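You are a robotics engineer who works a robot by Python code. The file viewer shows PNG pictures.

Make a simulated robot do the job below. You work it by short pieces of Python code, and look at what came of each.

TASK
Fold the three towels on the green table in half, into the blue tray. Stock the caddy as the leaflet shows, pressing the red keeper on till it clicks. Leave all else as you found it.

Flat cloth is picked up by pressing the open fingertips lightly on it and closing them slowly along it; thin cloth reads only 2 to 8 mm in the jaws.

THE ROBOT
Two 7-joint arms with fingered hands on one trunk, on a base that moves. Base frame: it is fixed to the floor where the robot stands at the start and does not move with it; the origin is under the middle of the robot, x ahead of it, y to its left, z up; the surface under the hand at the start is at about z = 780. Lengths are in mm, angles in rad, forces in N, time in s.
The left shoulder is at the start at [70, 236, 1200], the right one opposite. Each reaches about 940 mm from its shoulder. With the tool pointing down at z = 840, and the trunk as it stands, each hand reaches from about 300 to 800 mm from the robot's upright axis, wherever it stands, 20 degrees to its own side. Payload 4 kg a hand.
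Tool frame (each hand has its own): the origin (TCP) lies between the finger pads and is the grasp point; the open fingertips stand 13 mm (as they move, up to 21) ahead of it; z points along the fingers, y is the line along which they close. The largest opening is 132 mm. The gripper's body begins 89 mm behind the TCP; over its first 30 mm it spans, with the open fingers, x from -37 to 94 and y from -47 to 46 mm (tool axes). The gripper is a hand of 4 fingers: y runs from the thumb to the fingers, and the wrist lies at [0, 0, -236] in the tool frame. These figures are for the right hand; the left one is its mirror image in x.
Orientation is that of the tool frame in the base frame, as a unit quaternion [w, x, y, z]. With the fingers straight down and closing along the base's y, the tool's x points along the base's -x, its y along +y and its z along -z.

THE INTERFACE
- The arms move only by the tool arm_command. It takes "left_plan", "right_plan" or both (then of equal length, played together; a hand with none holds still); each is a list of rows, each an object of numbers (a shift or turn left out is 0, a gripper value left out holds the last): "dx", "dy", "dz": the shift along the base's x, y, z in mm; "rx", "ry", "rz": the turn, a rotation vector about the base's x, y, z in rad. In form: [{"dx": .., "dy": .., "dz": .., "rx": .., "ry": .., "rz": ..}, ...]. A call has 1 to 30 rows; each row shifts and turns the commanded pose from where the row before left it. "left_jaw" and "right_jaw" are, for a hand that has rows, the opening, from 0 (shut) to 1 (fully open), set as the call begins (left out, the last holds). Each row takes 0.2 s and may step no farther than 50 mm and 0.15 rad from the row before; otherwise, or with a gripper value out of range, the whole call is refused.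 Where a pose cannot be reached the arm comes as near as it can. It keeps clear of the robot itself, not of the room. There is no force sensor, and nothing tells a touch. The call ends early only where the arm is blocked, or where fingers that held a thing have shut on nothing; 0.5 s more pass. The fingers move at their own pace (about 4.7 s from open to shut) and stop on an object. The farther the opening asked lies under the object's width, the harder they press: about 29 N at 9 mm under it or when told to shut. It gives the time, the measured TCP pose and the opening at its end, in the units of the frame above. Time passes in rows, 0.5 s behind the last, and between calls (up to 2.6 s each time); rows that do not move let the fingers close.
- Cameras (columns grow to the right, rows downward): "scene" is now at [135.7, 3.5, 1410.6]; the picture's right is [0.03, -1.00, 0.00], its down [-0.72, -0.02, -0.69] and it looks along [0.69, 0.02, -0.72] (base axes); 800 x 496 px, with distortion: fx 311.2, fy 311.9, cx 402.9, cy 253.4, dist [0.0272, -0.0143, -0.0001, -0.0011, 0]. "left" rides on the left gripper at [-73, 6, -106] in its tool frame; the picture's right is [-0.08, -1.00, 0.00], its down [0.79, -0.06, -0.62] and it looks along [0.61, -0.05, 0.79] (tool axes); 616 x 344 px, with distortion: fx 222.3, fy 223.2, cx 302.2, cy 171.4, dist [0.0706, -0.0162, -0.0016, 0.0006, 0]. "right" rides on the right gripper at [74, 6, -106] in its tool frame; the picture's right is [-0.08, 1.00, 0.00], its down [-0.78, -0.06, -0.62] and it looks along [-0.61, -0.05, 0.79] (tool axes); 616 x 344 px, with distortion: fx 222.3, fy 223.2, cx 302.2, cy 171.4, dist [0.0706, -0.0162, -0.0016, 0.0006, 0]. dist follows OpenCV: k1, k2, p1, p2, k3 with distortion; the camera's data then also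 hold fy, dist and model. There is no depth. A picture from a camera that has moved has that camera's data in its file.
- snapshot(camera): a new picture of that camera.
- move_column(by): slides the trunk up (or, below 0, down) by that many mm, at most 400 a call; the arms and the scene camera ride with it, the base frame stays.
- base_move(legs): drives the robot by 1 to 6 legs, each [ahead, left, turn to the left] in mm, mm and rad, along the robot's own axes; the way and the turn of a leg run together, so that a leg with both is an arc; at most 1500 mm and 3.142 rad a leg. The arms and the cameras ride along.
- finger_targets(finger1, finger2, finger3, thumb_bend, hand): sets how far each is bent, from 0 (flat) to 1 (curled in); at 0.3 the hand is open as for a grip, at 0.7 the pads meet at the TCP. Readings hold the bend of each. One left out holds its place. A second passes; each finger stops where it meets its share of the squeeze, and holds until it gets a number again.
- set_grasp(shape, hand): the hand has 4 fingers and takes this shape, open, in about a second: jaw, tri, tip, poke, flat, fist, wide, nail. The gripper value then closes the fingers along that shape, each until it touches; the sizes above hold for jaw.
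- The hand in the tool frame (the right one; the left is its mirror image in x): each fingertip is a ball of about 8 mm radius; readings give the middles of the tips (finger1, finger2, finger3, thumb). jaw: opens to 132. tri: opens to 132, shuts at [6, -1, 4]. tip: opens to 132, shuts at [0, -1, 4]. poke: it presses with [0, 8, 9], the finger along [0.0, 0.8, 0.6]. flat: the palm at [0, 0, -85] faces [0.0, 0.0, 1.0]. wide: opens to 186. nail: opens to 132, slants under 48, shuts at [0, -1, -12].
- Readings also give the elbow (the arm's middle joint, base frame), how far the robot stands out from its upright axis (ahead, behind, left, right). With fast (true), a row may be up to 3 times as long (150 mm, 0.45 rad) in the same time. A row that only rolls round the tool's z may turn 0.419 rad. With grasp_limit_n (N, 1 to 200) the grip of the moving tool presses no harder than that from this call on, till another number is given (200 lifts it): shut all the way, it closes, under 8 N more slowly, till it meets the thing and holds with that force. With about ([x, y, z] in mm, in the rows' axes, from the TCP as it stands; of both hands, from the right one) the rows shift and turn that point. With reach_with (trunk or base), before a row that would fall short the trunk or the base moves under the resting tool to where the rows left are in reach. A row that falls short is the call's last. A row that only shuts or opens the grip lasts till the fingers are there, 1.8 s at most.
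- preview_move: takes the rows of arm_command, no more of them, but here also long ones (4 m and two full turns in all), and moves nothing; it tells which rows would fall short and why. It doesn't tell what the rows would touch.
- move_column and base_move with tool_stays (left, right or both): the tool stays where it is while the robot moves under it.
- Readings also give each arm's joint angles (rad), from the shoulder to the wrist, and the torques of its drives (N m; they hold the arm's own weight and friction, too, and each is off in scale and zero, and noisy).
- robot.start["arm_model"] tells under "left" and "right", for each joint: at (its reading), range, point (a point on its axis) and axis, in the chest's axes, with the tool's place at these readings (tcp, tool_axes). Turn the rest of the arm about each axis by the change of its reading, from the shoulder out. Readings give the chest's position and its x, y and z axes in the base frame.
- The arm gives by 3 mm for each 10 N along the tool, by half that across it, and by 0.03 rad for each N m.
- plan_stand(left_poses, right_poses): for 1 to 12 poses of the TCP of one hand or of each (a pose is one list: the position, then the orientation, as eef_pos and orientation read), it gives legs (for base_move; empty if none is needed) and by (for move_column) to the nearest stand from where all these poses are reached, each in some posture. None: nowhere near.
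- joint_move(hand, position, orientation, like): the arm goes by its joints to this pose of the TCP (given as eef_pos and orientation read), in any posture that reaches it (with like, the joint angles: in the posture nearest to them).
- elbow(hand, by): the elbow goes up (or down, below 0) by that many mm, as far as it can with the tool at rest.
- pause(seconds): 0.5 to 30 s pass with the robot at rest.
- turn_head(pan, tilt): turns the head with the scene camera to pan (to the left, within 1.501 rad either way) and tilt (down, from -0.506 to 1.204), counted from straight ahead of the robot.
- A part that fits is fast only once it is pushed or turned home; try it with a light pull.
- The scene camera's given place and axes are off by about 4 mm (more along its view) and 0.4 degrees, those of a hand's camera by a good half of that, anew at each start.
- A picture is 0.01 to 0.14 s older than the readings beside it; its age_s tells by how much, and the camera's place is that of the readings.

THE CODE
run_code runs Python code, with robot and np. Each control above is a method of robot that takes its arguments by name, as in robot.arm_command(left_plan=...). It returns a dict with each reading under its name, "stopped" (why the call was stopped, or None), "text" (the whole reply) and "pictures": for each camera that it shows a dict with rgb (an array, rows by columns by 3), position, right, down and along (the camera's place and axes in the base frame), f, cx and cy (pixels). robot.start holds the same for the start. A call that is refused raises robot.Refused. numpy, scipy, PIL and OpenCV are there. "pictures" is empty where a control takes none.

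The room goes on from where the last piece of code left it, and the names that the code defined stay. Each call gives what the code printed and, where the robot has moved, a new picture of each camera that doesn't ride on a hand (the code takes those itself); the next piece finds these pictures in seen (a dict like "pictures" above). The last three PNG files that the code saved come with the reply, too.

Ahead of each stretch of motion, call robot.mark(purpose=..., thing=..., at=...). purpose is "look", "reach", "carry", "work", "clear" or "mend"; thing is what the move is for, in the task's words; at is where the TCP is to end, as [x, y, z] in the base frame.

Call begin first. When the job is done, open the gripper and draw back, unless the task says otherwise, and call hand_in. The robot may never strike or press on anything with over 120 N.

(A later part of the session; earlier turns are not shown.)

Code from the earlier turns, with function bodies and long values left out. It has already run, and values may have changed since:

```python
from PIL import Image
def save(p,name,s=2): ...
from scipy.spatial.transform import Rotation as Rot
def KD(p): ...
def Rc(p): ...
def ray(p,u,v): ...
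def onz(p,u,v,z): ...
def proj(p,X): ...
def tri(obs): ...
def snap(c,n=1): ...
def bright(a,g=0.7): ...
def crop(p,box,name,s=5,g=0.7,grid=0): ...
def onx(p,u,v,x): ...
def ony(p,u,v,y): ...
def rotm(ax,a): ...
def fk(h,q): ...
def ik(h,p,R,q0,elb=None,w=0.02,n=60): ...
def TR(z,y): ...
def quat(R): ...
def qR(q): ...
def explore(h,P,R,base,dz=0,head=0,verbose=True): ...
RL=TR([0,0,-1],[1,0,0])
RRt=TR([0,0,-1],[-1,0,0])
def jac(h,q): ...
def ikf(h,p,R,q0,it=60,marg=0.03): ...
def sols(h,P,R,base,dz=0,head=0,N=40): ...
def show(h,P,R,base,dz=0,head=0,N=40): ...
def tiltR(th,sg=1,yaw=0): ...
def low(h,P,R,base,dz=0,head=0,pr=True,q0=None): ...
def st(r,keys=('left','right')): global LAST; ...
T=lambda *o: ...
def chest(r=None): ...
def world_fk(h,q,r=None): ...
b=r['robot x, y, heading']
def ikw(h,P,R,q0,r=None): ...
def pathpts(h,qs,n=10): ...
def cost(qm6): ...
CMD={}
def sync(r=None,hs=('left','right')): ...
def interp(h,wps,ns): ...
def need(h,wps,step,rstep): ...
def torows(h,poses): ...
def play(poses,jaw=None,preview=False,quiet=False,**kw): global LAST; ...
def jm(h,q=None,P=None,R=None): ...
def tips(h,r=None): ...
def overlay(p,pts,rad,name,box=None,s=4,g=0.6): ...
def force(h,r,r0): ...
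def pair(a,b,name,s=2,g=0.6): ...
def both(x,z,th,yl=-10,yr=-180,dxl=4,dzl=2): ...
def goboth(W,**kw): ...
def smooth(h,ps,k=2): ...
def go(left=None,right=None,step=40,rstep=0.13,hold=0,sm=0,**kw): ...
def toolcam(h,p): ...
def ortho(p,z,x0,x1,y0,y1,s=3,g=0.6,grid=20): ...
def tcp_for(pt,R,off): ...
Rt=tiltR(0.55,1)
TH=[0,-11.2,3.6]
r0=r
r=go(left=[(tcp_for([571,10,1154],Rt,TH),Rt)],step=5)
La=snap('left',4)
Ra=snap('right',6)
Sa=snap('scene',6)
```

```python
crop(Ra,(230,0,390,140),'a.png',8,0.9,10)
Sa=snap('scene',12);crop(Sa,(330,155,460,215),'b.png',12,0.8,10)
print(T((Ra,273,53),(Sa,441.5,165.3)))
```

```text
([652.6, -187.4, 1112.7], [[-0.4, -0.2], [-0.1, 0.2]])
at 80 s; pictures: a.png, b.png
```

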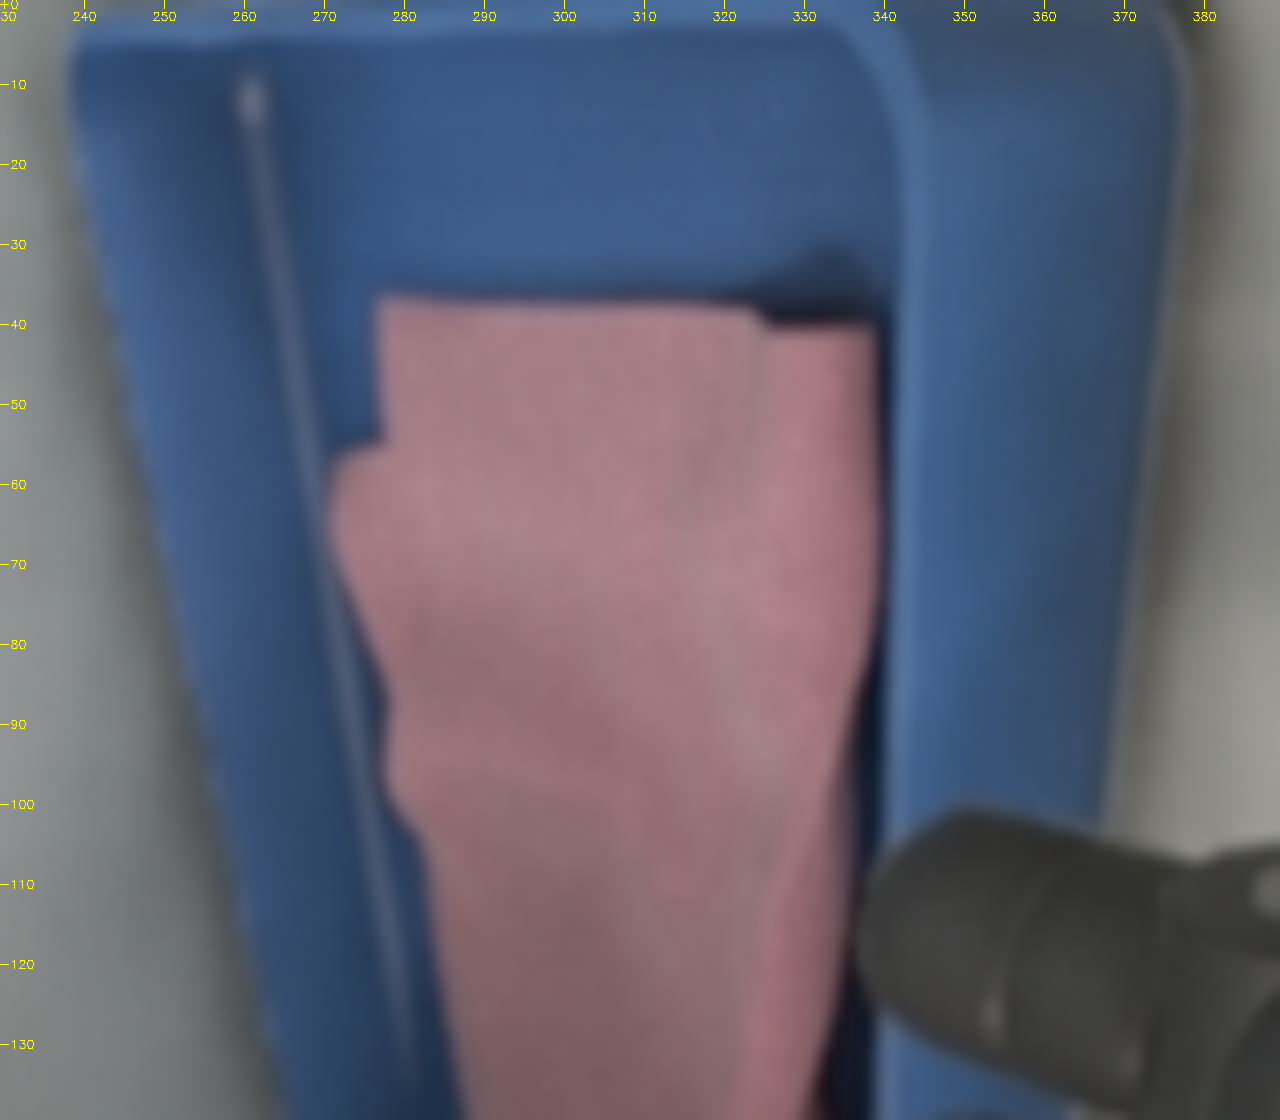

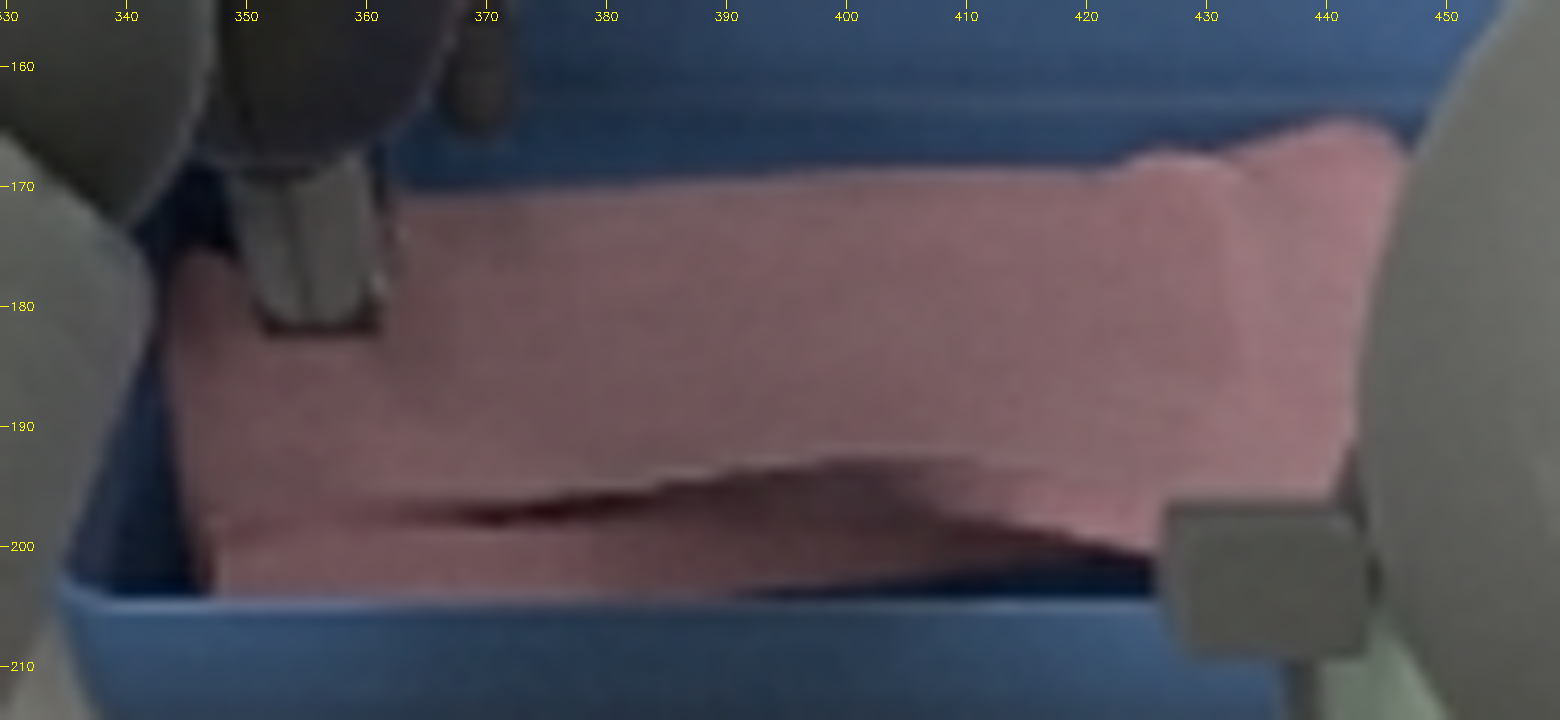

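```python
Rr=Rot.from_euler('z',0.45).as_matrix()@Rot.from_euler('x',0.4).as_matrix()@tiltR(0.5,-1)
F1=[23,10,5]
Pt=tcp_for([585,-186,1180],Rr,F1)
for o in([0,-11,4],[0,10,5],[-23,10,5],[94,6,-106],[33,41,-44],[0,-47,-89],[40,-47,-89],[0,0,-236]):print(o,Pt+Rr@np.array(o))
W=[([500,-180,1240],Rot.from_euler('z',0.25).as_matrix()@Rot.from_euler('x',0.2).as_matrix()@tiltR(0.7,-1)),(Pt,Rr)]
go(right=W,preview=True)
robot.mark(purpose='mend',thing='pink towel',at=[float(x) for x in Pt])
r=go(right=W,step=[22,14],jaw=0.03,sm=1)
print(tips('right'))
Ra=snap('right',6);crop(Ra,(100,0,560,300),'a.png',3,0.8,20)
Image.fromarray(ortho(Ra,1144,480,640,-260,-100,6,0.8)).save('b.png')
```

```text
[0, -11, 4] [ 593.8 -163.  1199. ]
[0, 10, 5] [ 575.8 -166.9 1189. ]
[-23, 10, 5] [ 566.6 -147.8 1197.9]
[94, 6, -106] [ 585.5 -301.3 1243.8]
[33, 41, -44] [ 548.1 -226.2 1202. ]
[0, -47, -89] [ 598.9 -203.3 1290.1]
[40, -47, -89] [ 614.9 -236.5 1274.5]
[0, 0, -236] [ 516.3 -289.2 1388.2]
every row is in reach
right fingertips at the last pose, as now bent (base frame): [[571.0, -190.0, 1171.0], [561.0, -170.0, 1180.0], [551.0, -151.0, 1189.0], [611.0, -160.0, 1207.0]]
stopped None t 82.6 base [-148.2, -85.6, -0.005] chest [-144.8, -85.3, 1399.3] out [780.0, 290.0, 300.0, 460.0]
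  right [583.5, -167.2, 1197.0] [-0.309, 0.778, -0.547, -0.033] open 5.1 elb [224.9, -456.1, 1498.0] 
     q [1.93, 0.476, -2.096, 1.286, -0.621, 0.489, -0.831] tq [27.94, -2.85, 6.98, -3.85, 1.25, -0.06, 0.16]
   err right [ 0.4  0.2 -0.4] [0.001, -0.003, -0.002]
[[ 585.  -185.4 1179.8]
 [ 576.1 -166.9 1188.1]
 [ 566.9 -148.  1197.7]
 [ 595.1 -163.5 1199.3]]
at 83 s; pictures: scene, a.png, b.png
```

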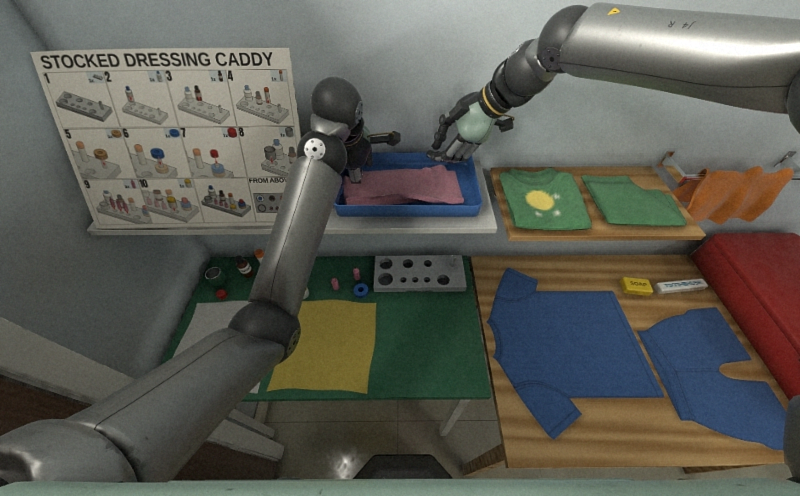

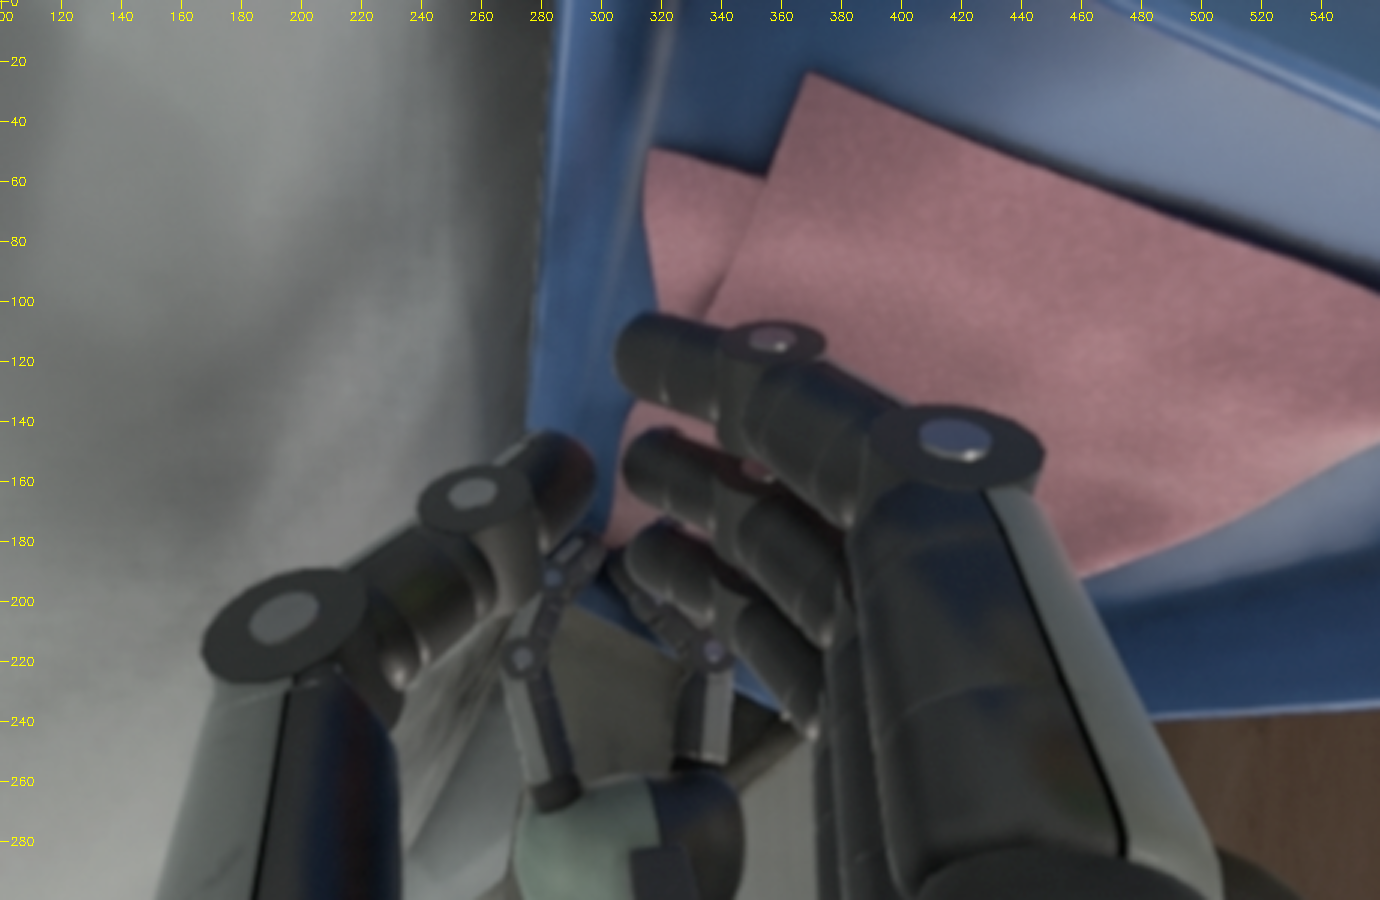

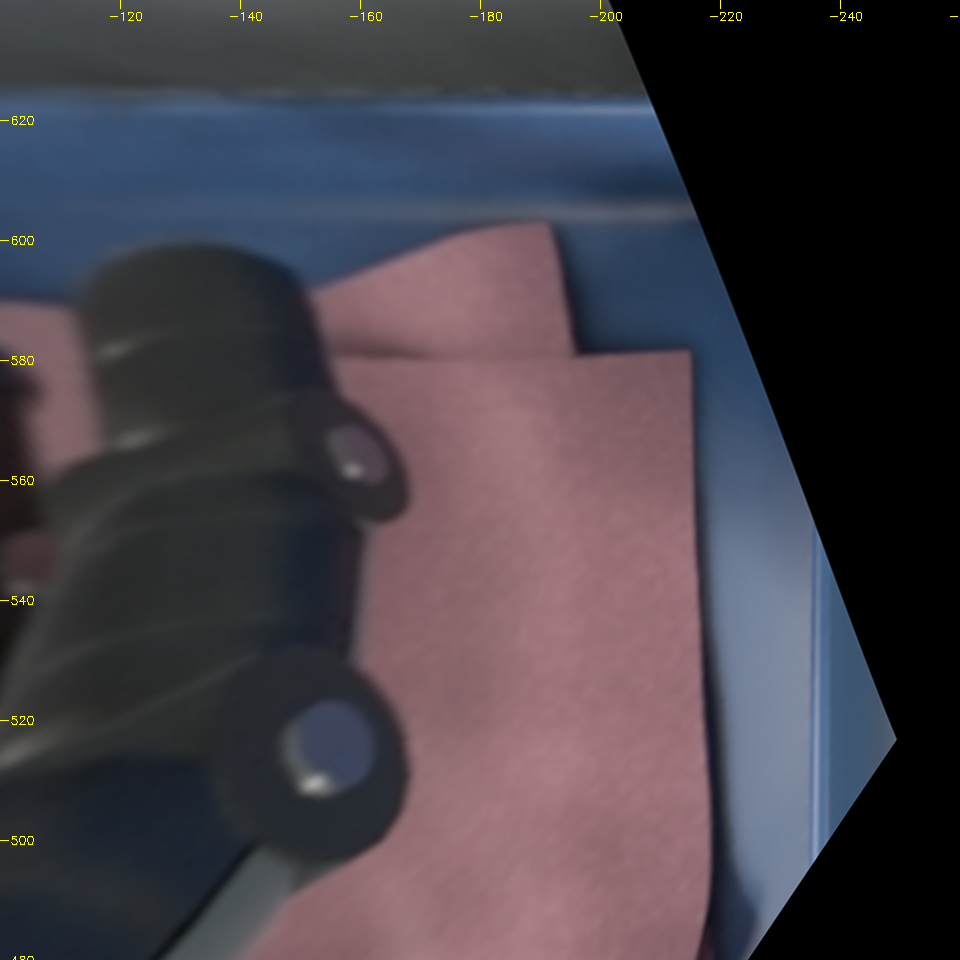

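```python
def RRy(t,ro,ya): return Rot.from_euler('z',ya).as_matrix()@Rot.from_euler('x',ro).as_matrix()@tiltR(t,-1)
Ra_=RRy(0.47,0.33,0.38);Rb_=RRy(0.35,0.25,0.3)
r=go(right=[(tcp_for([589,-182,1157],Ra_,F1),Ra_)],step=7,quiet=True);r0=r
for z in(1153,1150.5,1148,1146):
    r=go(right=[(tcp_for([589,-182,z],Ra_,F1),Ra_)],quiet=True)
    e=np.array(r['right_eef_pos'])-CMD['right'][0];f=force('right',r,r0);print(z,e,f,tips('right')[0])
    if f[2]>2.5:break
r=go(right=[(tcp_for([577,-206,z+0.5],Rb_,F1),Rb_)],step=4,quiet=True);print(force('right',r,r0))
Ra=snap('right',6);La=snap('left',4);pair(La,Ra,'a.png')
Sa=snap('scene',12);crop(Sa,(325,140,495,220),'b.png',10,0.7,10)
```

```text
1153 [ 1.2  0.2 -1. ] [ 2.6  1.4 -1.7] [ 589.8 -181.3 1152.2]
1150.5 [ 0.8 -0.4 -1. ] [0.4 0.2 0.4] [ 589.4 -181.9 1149.7]
1148 [ 0.9  0.  -1.3] [ 3.   1.3 -1.3] [ 590.7 -182.2 1146.9]
1146 [ 1.  -0.3 -0.2] [0.9 1.2 0.7] [ 591.3 -182.8 1147.1]
[1.8 3.4 3.4]
at 88 s; pictures: scene, a.png, b.png
```

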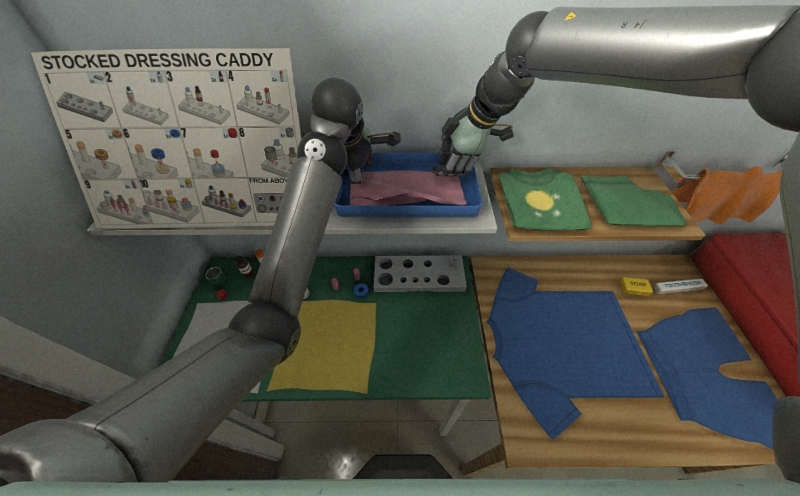

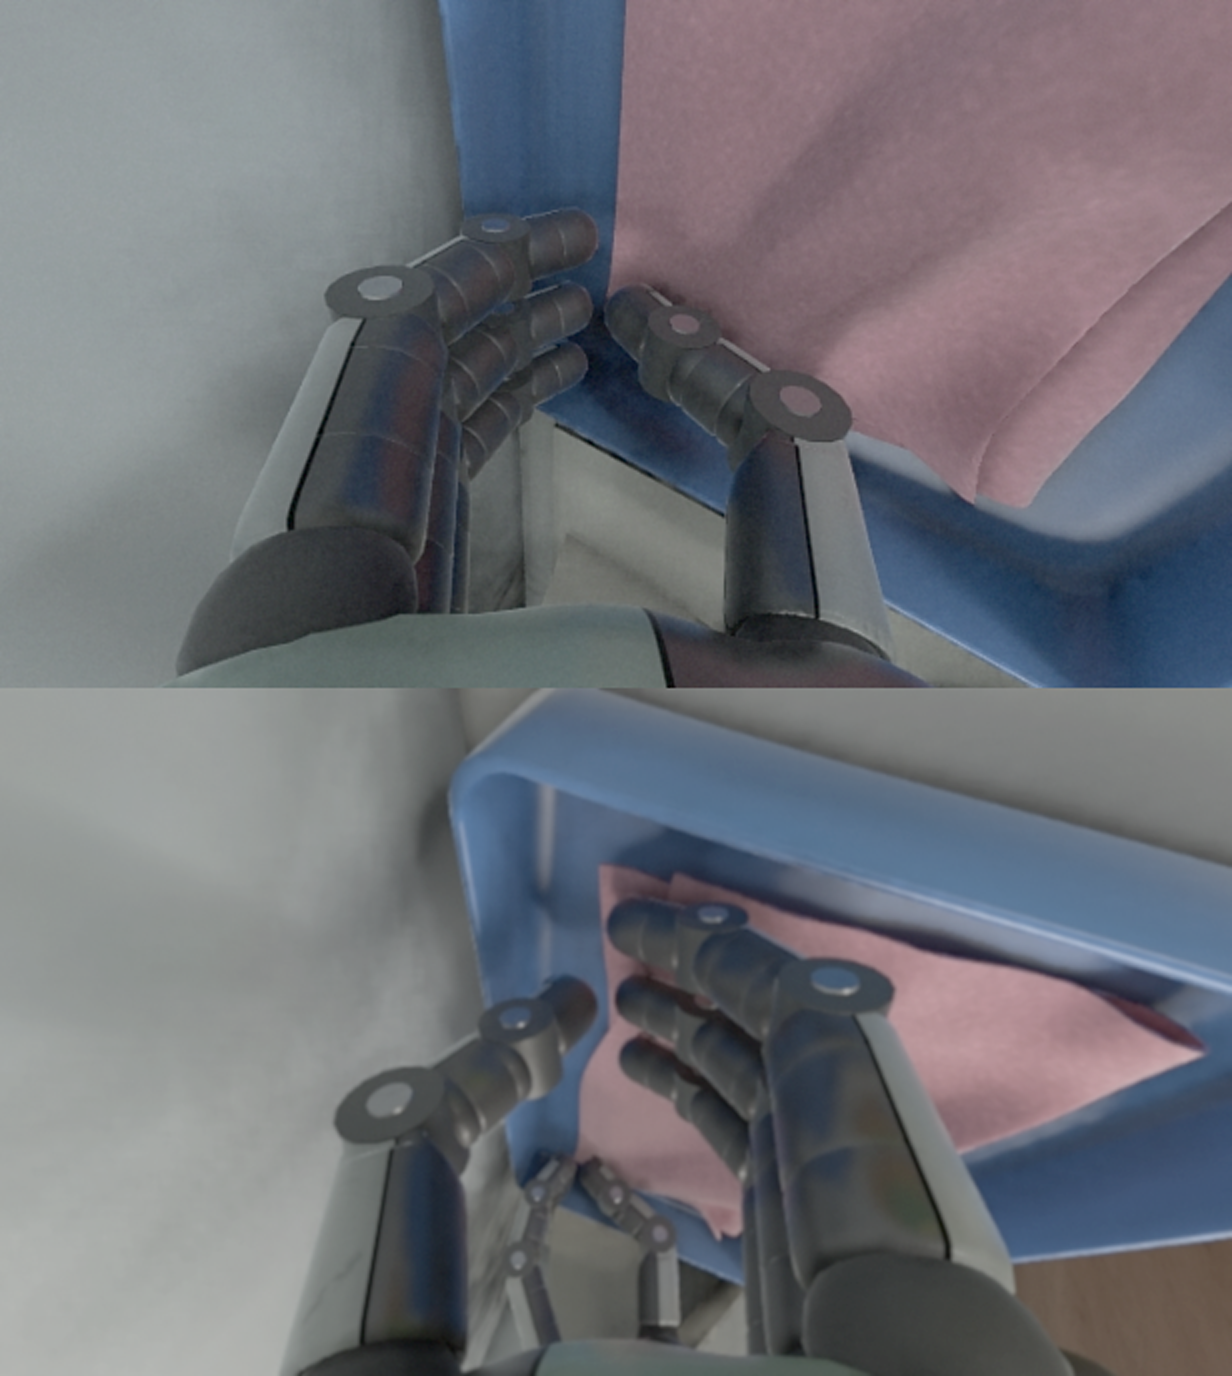

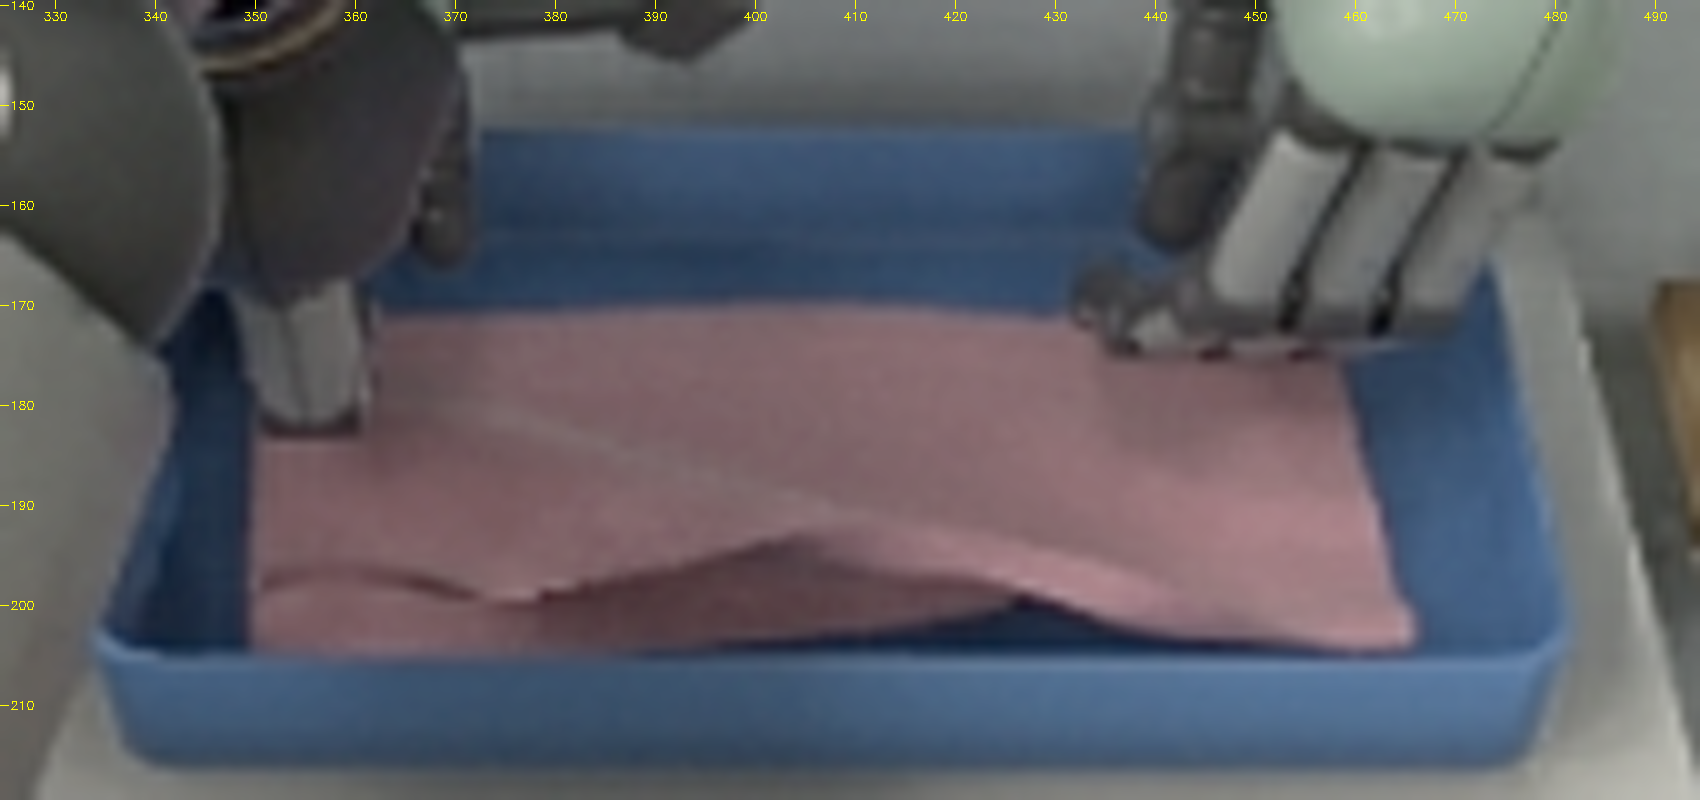

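```python
robot.mark(purpose='clear',thing='pink towel',at=[560,10,1215])
r=go(left=[(CMD['left'][0]+[-3,0,25],None),([545,5,1220],tiltR(0.68,1))],right=[(CMD['right'][0]+[-2,2,25],None),([545,-180,1220],RRy(0.55,0.1,0.12))],step=[9,20],sm=1)
Sa=snap('scene',8);crop(Sa,(325,140,495,220),'b.png',10,0.7,10)
La=snap('left',6);Ra=snap('right',6)
Image.fromarray(np.vstack([ortho(La,1149,420,650,-270,70),ortho(Ra,1141,420,650,-270,70)])).save('a.png')
```

```text
stopped None t 90.3 base [-148.2, -85.6, -0.005] chest [-144.3, -84.9, 1399.9] out [730.0, 290.0, 300.0, 440.0]
  left [545.1, 6.8, 1219.6] [0.233, 0.668, 0.667, 0.234] open 3.5 elb [168.1, 135.0, 1154.9] 
     q [0.705, -0.012, -0.36, 1.782, -0.023, -1.815, 0.384] tq [18.27, -2.74, -1.65, 6.13, 0.26, 0.67, 0.19]
  right [545.3, -179.3, 1219.0] [-0.237, 0.708, -0.649, 0.145] open 4.7 elb [206.8, -438.9, 1556.9] 
     q [2.119, 0.421, -2.122, 1.644, -0.88, 0.012, -0.41] tq [24.13, -2.81, 6.35, -4.31, 0.85, -0.42, 0.09]
   err left [ 0.1  1.8 -0.4] [0.002, 0.007, -0.001]
   err right [ 0.3  0.7 -1. ] [0.003, -0.004, -0.004]
at 90 s; pictures: scene, b.png, a.png
```

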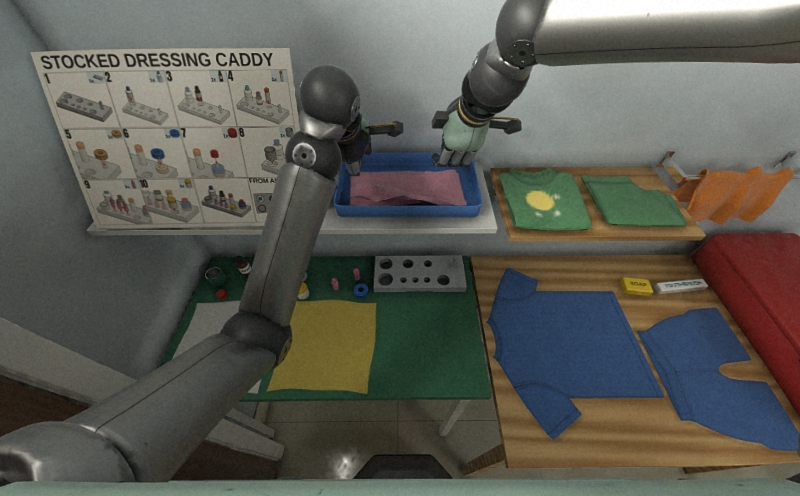

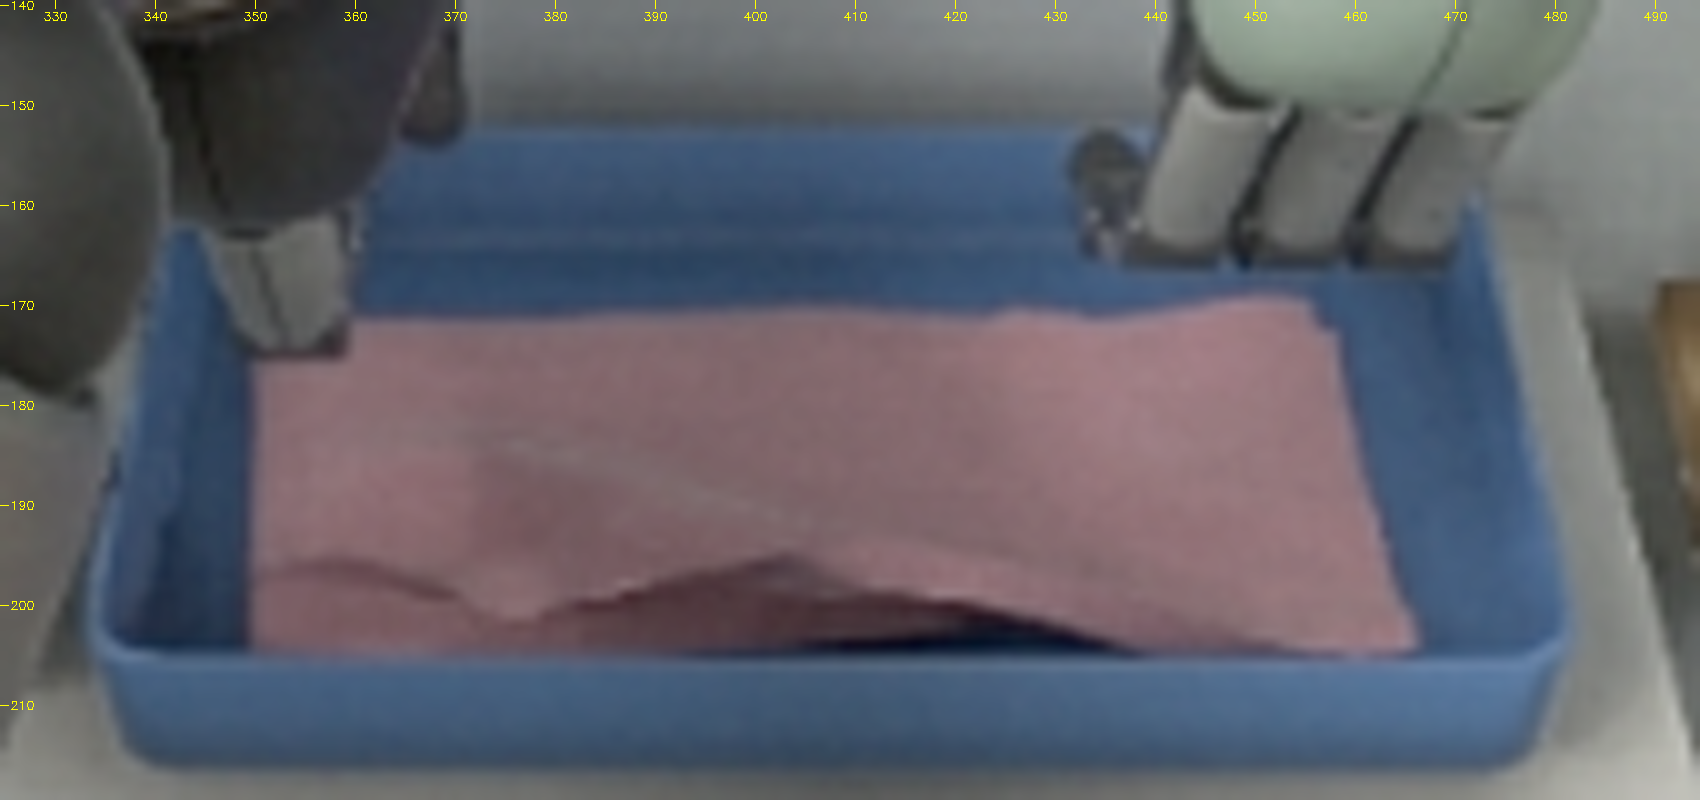

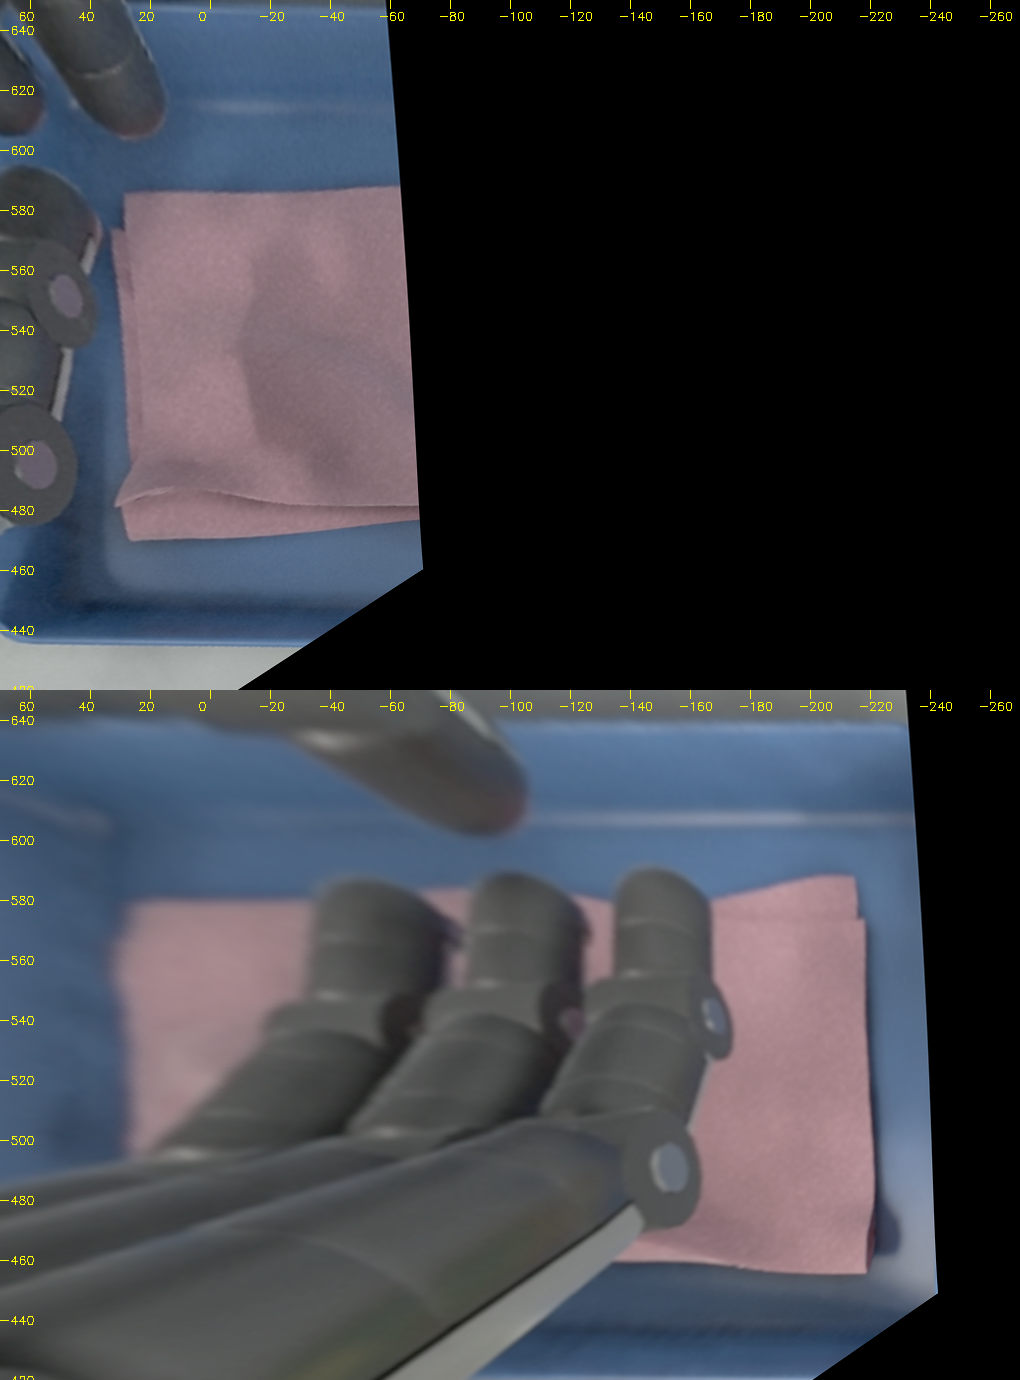

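```python
W=[both(400,1235,0.95),both(345,1125,0.72,20,-150),([322,207,870],RL),]
W[2]=(([322,205,870],RL),([314,35,866],RRt))
goboth(W+[(([322,205,795],RL),([314,35,790],RRt))],preview=True)
show('right',[314,35,790],RRt,b[:2],200);low('left',[322,205,795],RL,b[:2],200)
```

```text
every row is in reach
left fingertips at the last pose, as now bent (base frame): [[332.0, 183.0, 789.0], [332.0, 206.0, 789.0], [332.0, 229.0, 789.0], [310.0, 206.0, 790.0]]
right fingertips at the last pose, as now bent (base frame): [[305.0, 12.0, 783.0], [305.0, 35.0, 784.0], [305.0, 58.0, 784.0], [327.0, 35.0, 786.0]]
   right low mg 0.09 [0.33, -0.31, -0.69, 0.99, 0.11, -1.45, -2.5] elb [  50. -197. 1102.] J5 [ 251.  -11. 1036.]
   right best mg 0.16 [0.59, -0.25, -0.81, 0.78, -0.93, -1.23, -1.43] elb [ 123. -216. 1137.] J5 [ 325.  -38. 1052.]
   right high mg 0.03 [1.17, -0.37, -2.21, 0.76, -0.97, 0.07, -0.29] elb [ 202. -173. 1260.] J5 [ 309.   36. 1105.]
   left err 0 mg 0.41(j2) [0.04, 0.01, 0.14, 1.55, 0.0, -1.59, -0.14] elb [ -34.  155. 1055.] J5 [ 244.  194. 1030.]
at 90 s; pictures: scene
```

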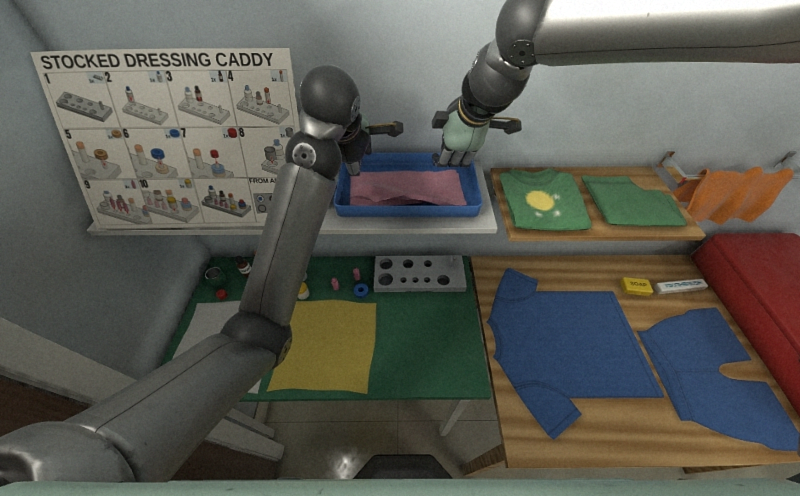

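```python
robot.mark(purpose='reach',thing='yellow towel',at=[322,205,860])
W=[both(400,1235,0.95),both(345,1125,0.72,10,-160),(([325,150,950],tiltR(0.25,1)),([317,-20,946],tiltR(0.25,-1))),(([322,205,860],RL),([314,35,856],RRt))]
r=goboth(W,step=[32,35,40,30],jaw=0.6,sm=2)
La=snap('left',6);Ra=snap('right',6)
Image.fromarray(np.hstack([ortho(La,782,160,480,-30,290,3),ortho(Ra,778,160,480,-30,290,3)])).save('a.png')
```

```text
stopped None t 95.3 base [-148.2, -85.6, -0.005] chest [-145.5, -83.0, 1399.8] out [550.0, 290.0, 340.0, 300.0]
  left [322.3, 207.3, 859.6] [-0.001, 0.708, 0.707, -0.002] open 77.2 elb [-33.9, 166.9, 1055.1] 
     q [0.038, 0.04, 0.079, 1.737, 0.178, -1.782, -0.253] tq [8.58, 2.43, -3.06, 7.58, -0.01, 0.1, 0.12]
  right [315.4, 35.2, 854.0] [0.003, -0.707, 0.708, -0.001] open 78.4 elb [233.2, -205.1, 1300.1] 
     q [1.304, -0.26, -2.044, 1.045, -1.091, -0.038, -0.213] tq [22.2, -5.11, 5.69, -1.43, 0.08, 0.0, 0.14]
   err left [ 0.3  2.3 -0.4] [-0.001, 0.004, -0.001]
   err right [ 1.4  0.2 -2. ] [0.003, -0.006, -0.001]
at 95 s; pictures: scene, a.png
```

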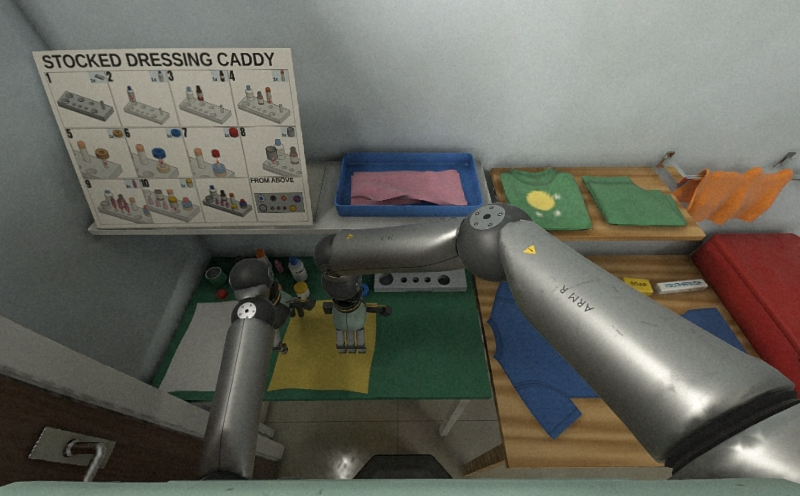

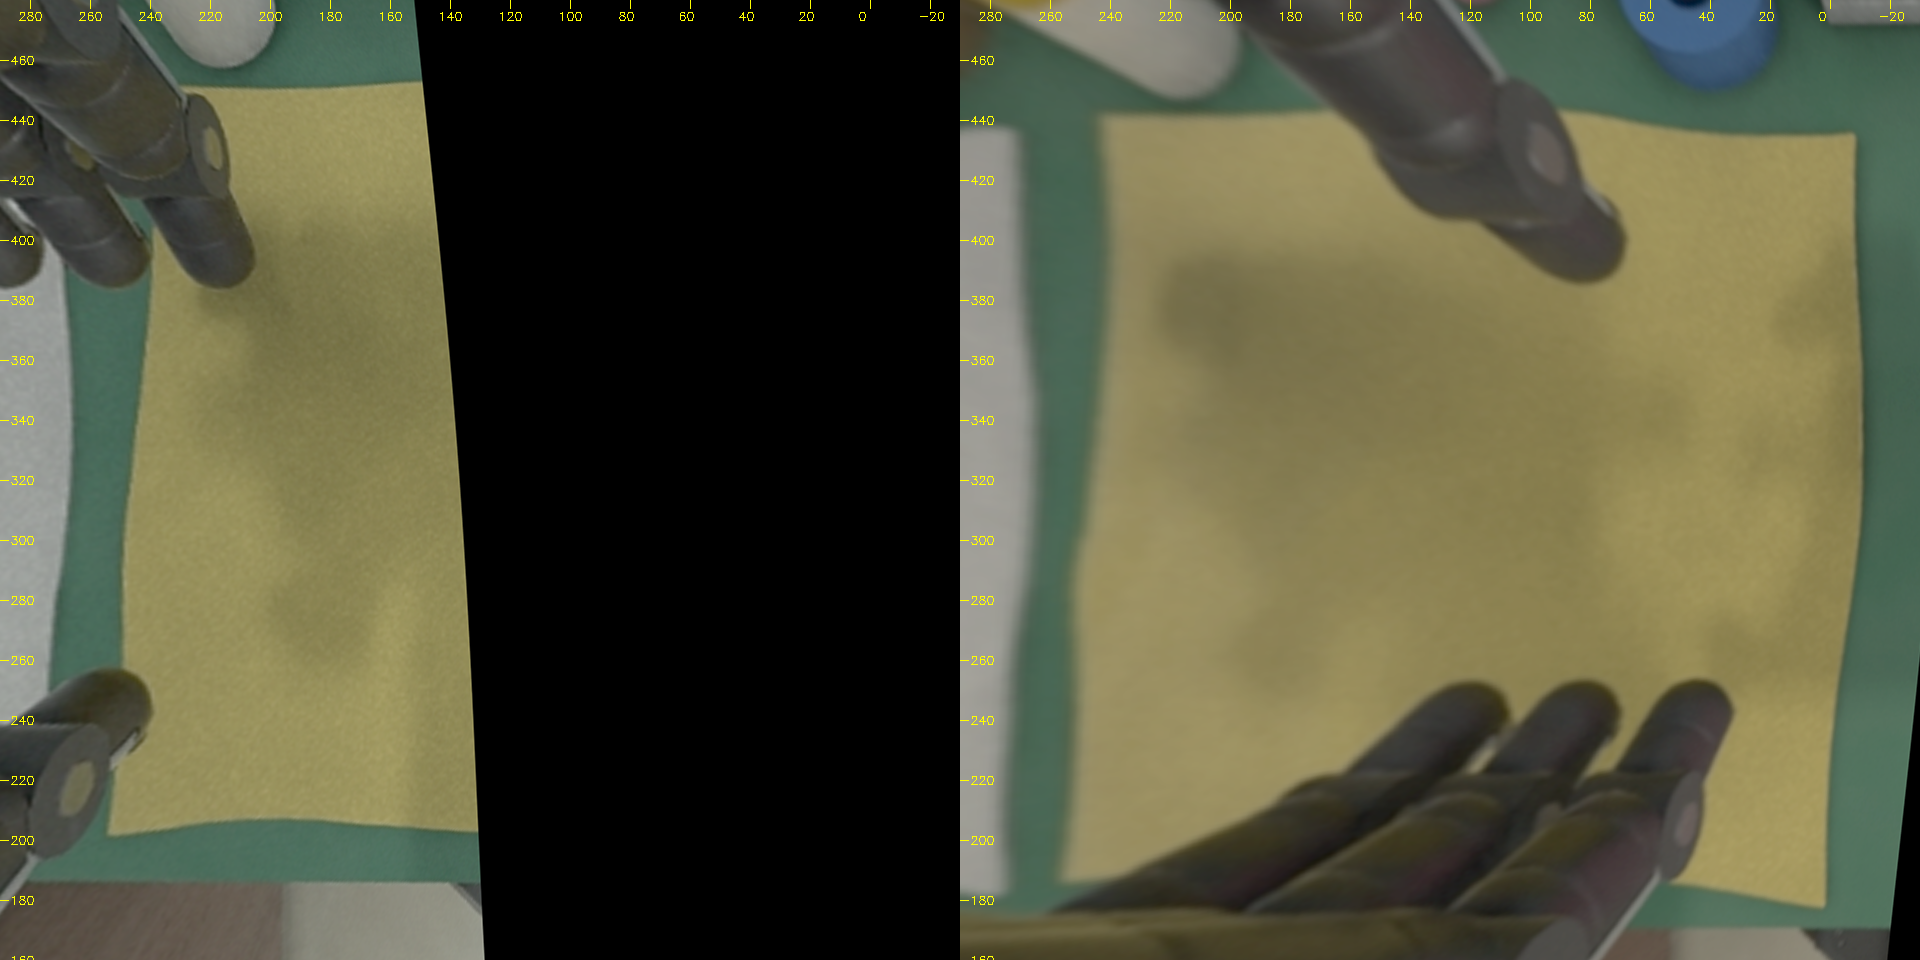

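```python
def press(PL,PR,RLx,RRx,zl=792.5,zr=788.5):
    r=go(left=[([PL[0],PL[1],803],RLx)],right=[([PR[0],PR[1],799],RRx)],step=15,quiet=True);r0=r
    r=go(left=[([PL[0],PL[1],zl],RLx)],right=[([PR[0],PR[1],zr],RRx)],step=3.5,quiet=True)
    for h in('left','right'):print(h,np.array(r[h+'_eef_pos'])-CMD[h][0],np.array(r0[h+'_eef_pos']),force(h,r,r0),r[h+'_opening'])
    return r0
robot.mark(purpose='reach',thing='yellow towel',at=[328.5,202,793])
RLy=tiltR(0,1,-0.05);RRy_=tiltR(0,-1,-0.05)
r0=press((328.5,201.5),(307,32),RLy,RRy_)
La=snap('left',2);Ra=snap('right',2);pair(La,Ra,'a.png')
```

```text
left [1.4 1.  3.8] [329.3 202.6 802.2] [0.8 0.7 7.2] 76.4
right [0.4 0.7 3.5] [308.2  32.2 797.8] [ 1.8 -0.5 14.5] 78.4
at 98 s; pictures: scene, a.png
```

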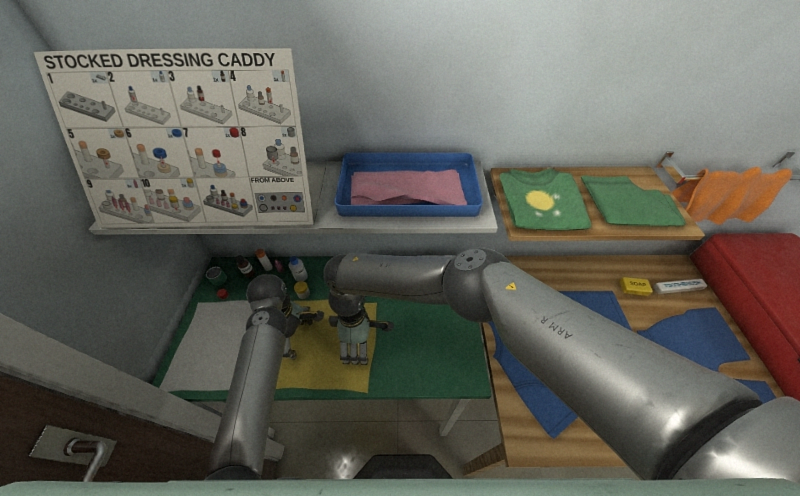

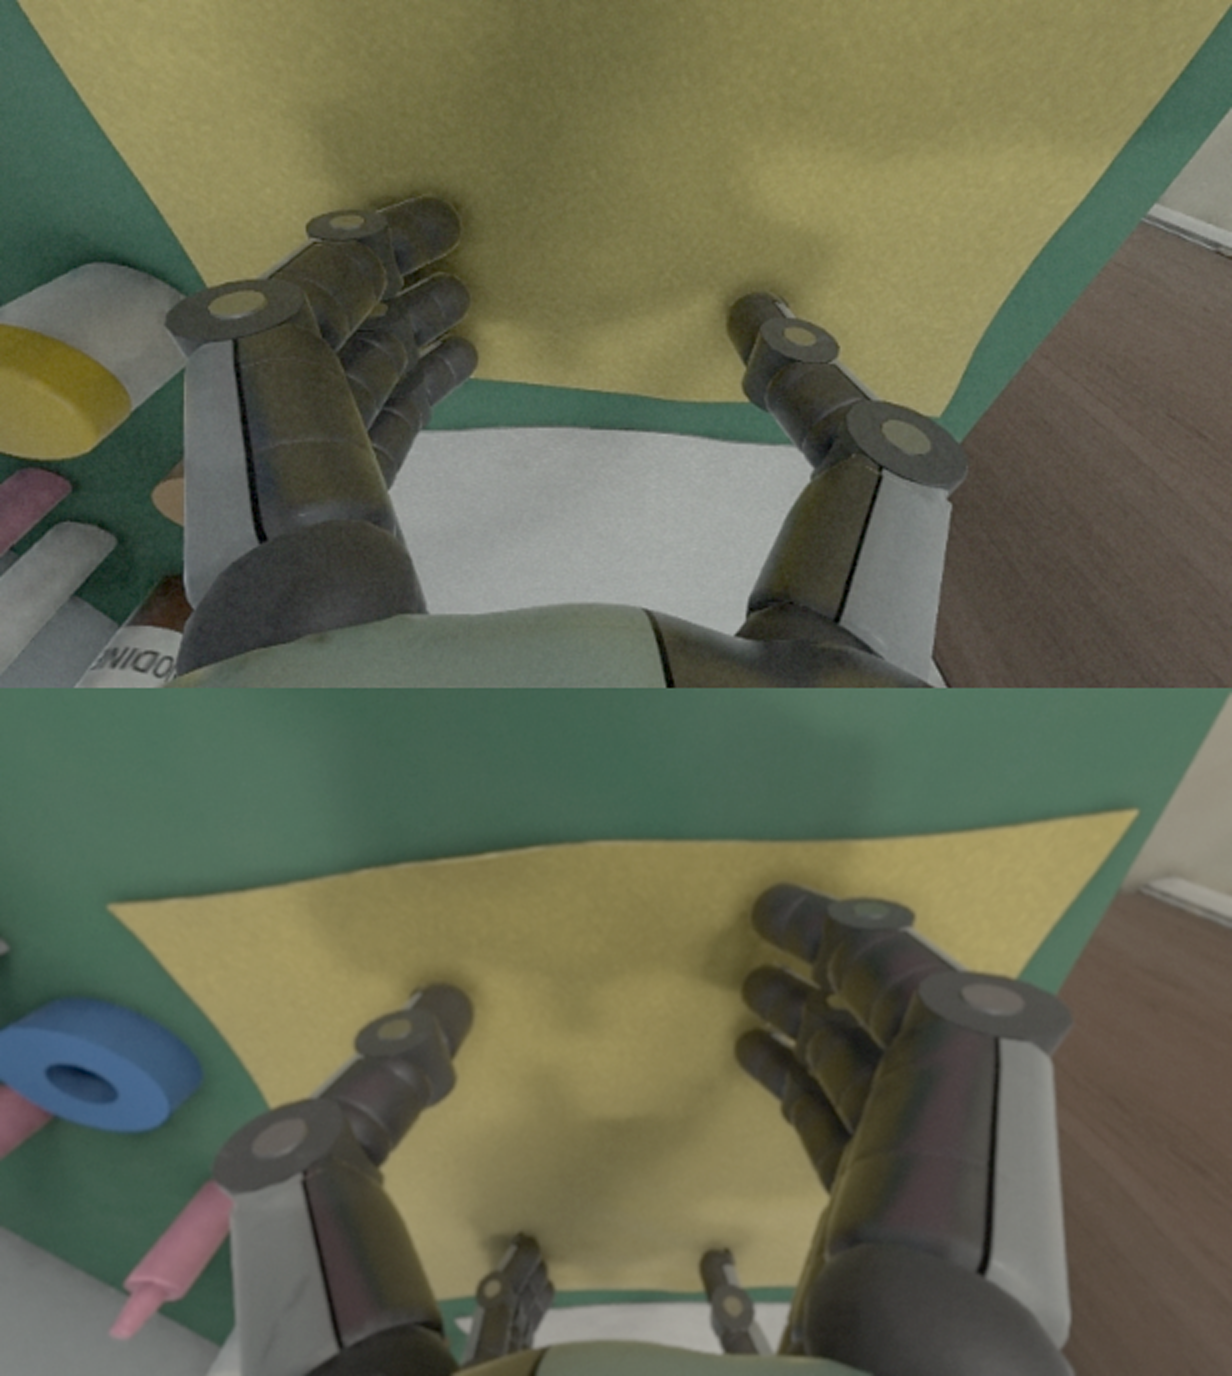

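```python
robot.mark(purpose='work',thing='yellow towel',at=[328.5,202,793])
def soft(f,*a,**k):
    try: return f(*a,**k)
    except RuntimeError: return LAST
r=soft(go,left=[(None,None)],right=[([307,32,790],None)],hold=14,jaw=0,grasp_limit_n=12)
for h in('left','right'):print(h,r[h+'_opening'],r[h+'_fingertips'])
La=snap('left',4);Ra=snap('right',4);pair(La,Ra,'a.png')
Image.fromarray(np.hstack([ortho(La,782,160,480,-30,290,3),ortho(Ra,778,160,480,-30,290,3)])).save('b.png')
```

```text
stopped None t 101.8 base [-148.2, -85.6, -0.005] chest [-148.0, -83.5, 1399.6] out [550.0, 290.0, 340.0, 310.0]
  left [330.9, 202.7, 796.7] [0.003, 0.725, 0.689, 0.001] open 48.0 elb [-27.8, 156.1, 1054.9] 
     q [0.058, 0.005, 0.101, 1.541, 0.148, -1.593, -0.297] tq [3.5, 2.15, -3.28, 3.92, 0.13, -0.5, 0.18]
  right [304.1, 33.2, 791.6] [-0.003, -0.69, 0.724, 0.004] open 41.0 elb [203.0, -191.1, 1245.2] 
     q [1.114, -0.302, -2.007, 0.799, -1.068, -0.113, -0.358] tq [22.06, -3.48, 3.24, -2.07, 0.74, -1.24, 0.05]
   err left [2.4 1.2 4.2] [-0.003, -0.006, -0.001]
   err right [-2.9  1.2  1.6] [0.002, 0.01, 0.002]
left 48.0 [[-22.0, 19.1, 5.0], [0.1, 37.0, 4.7], [22.2, 41.2, 4.7], [0.1, -33.9, 3.9]]
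right 41.0 [[22.3, 40.7, 5.2], [-0.4, 31.5, 4.3], [-23.2, 34.5, 4.8], [0.3, -15.6, 0.0]]
at 103 s; pictures: scene, a.png, b.png
```

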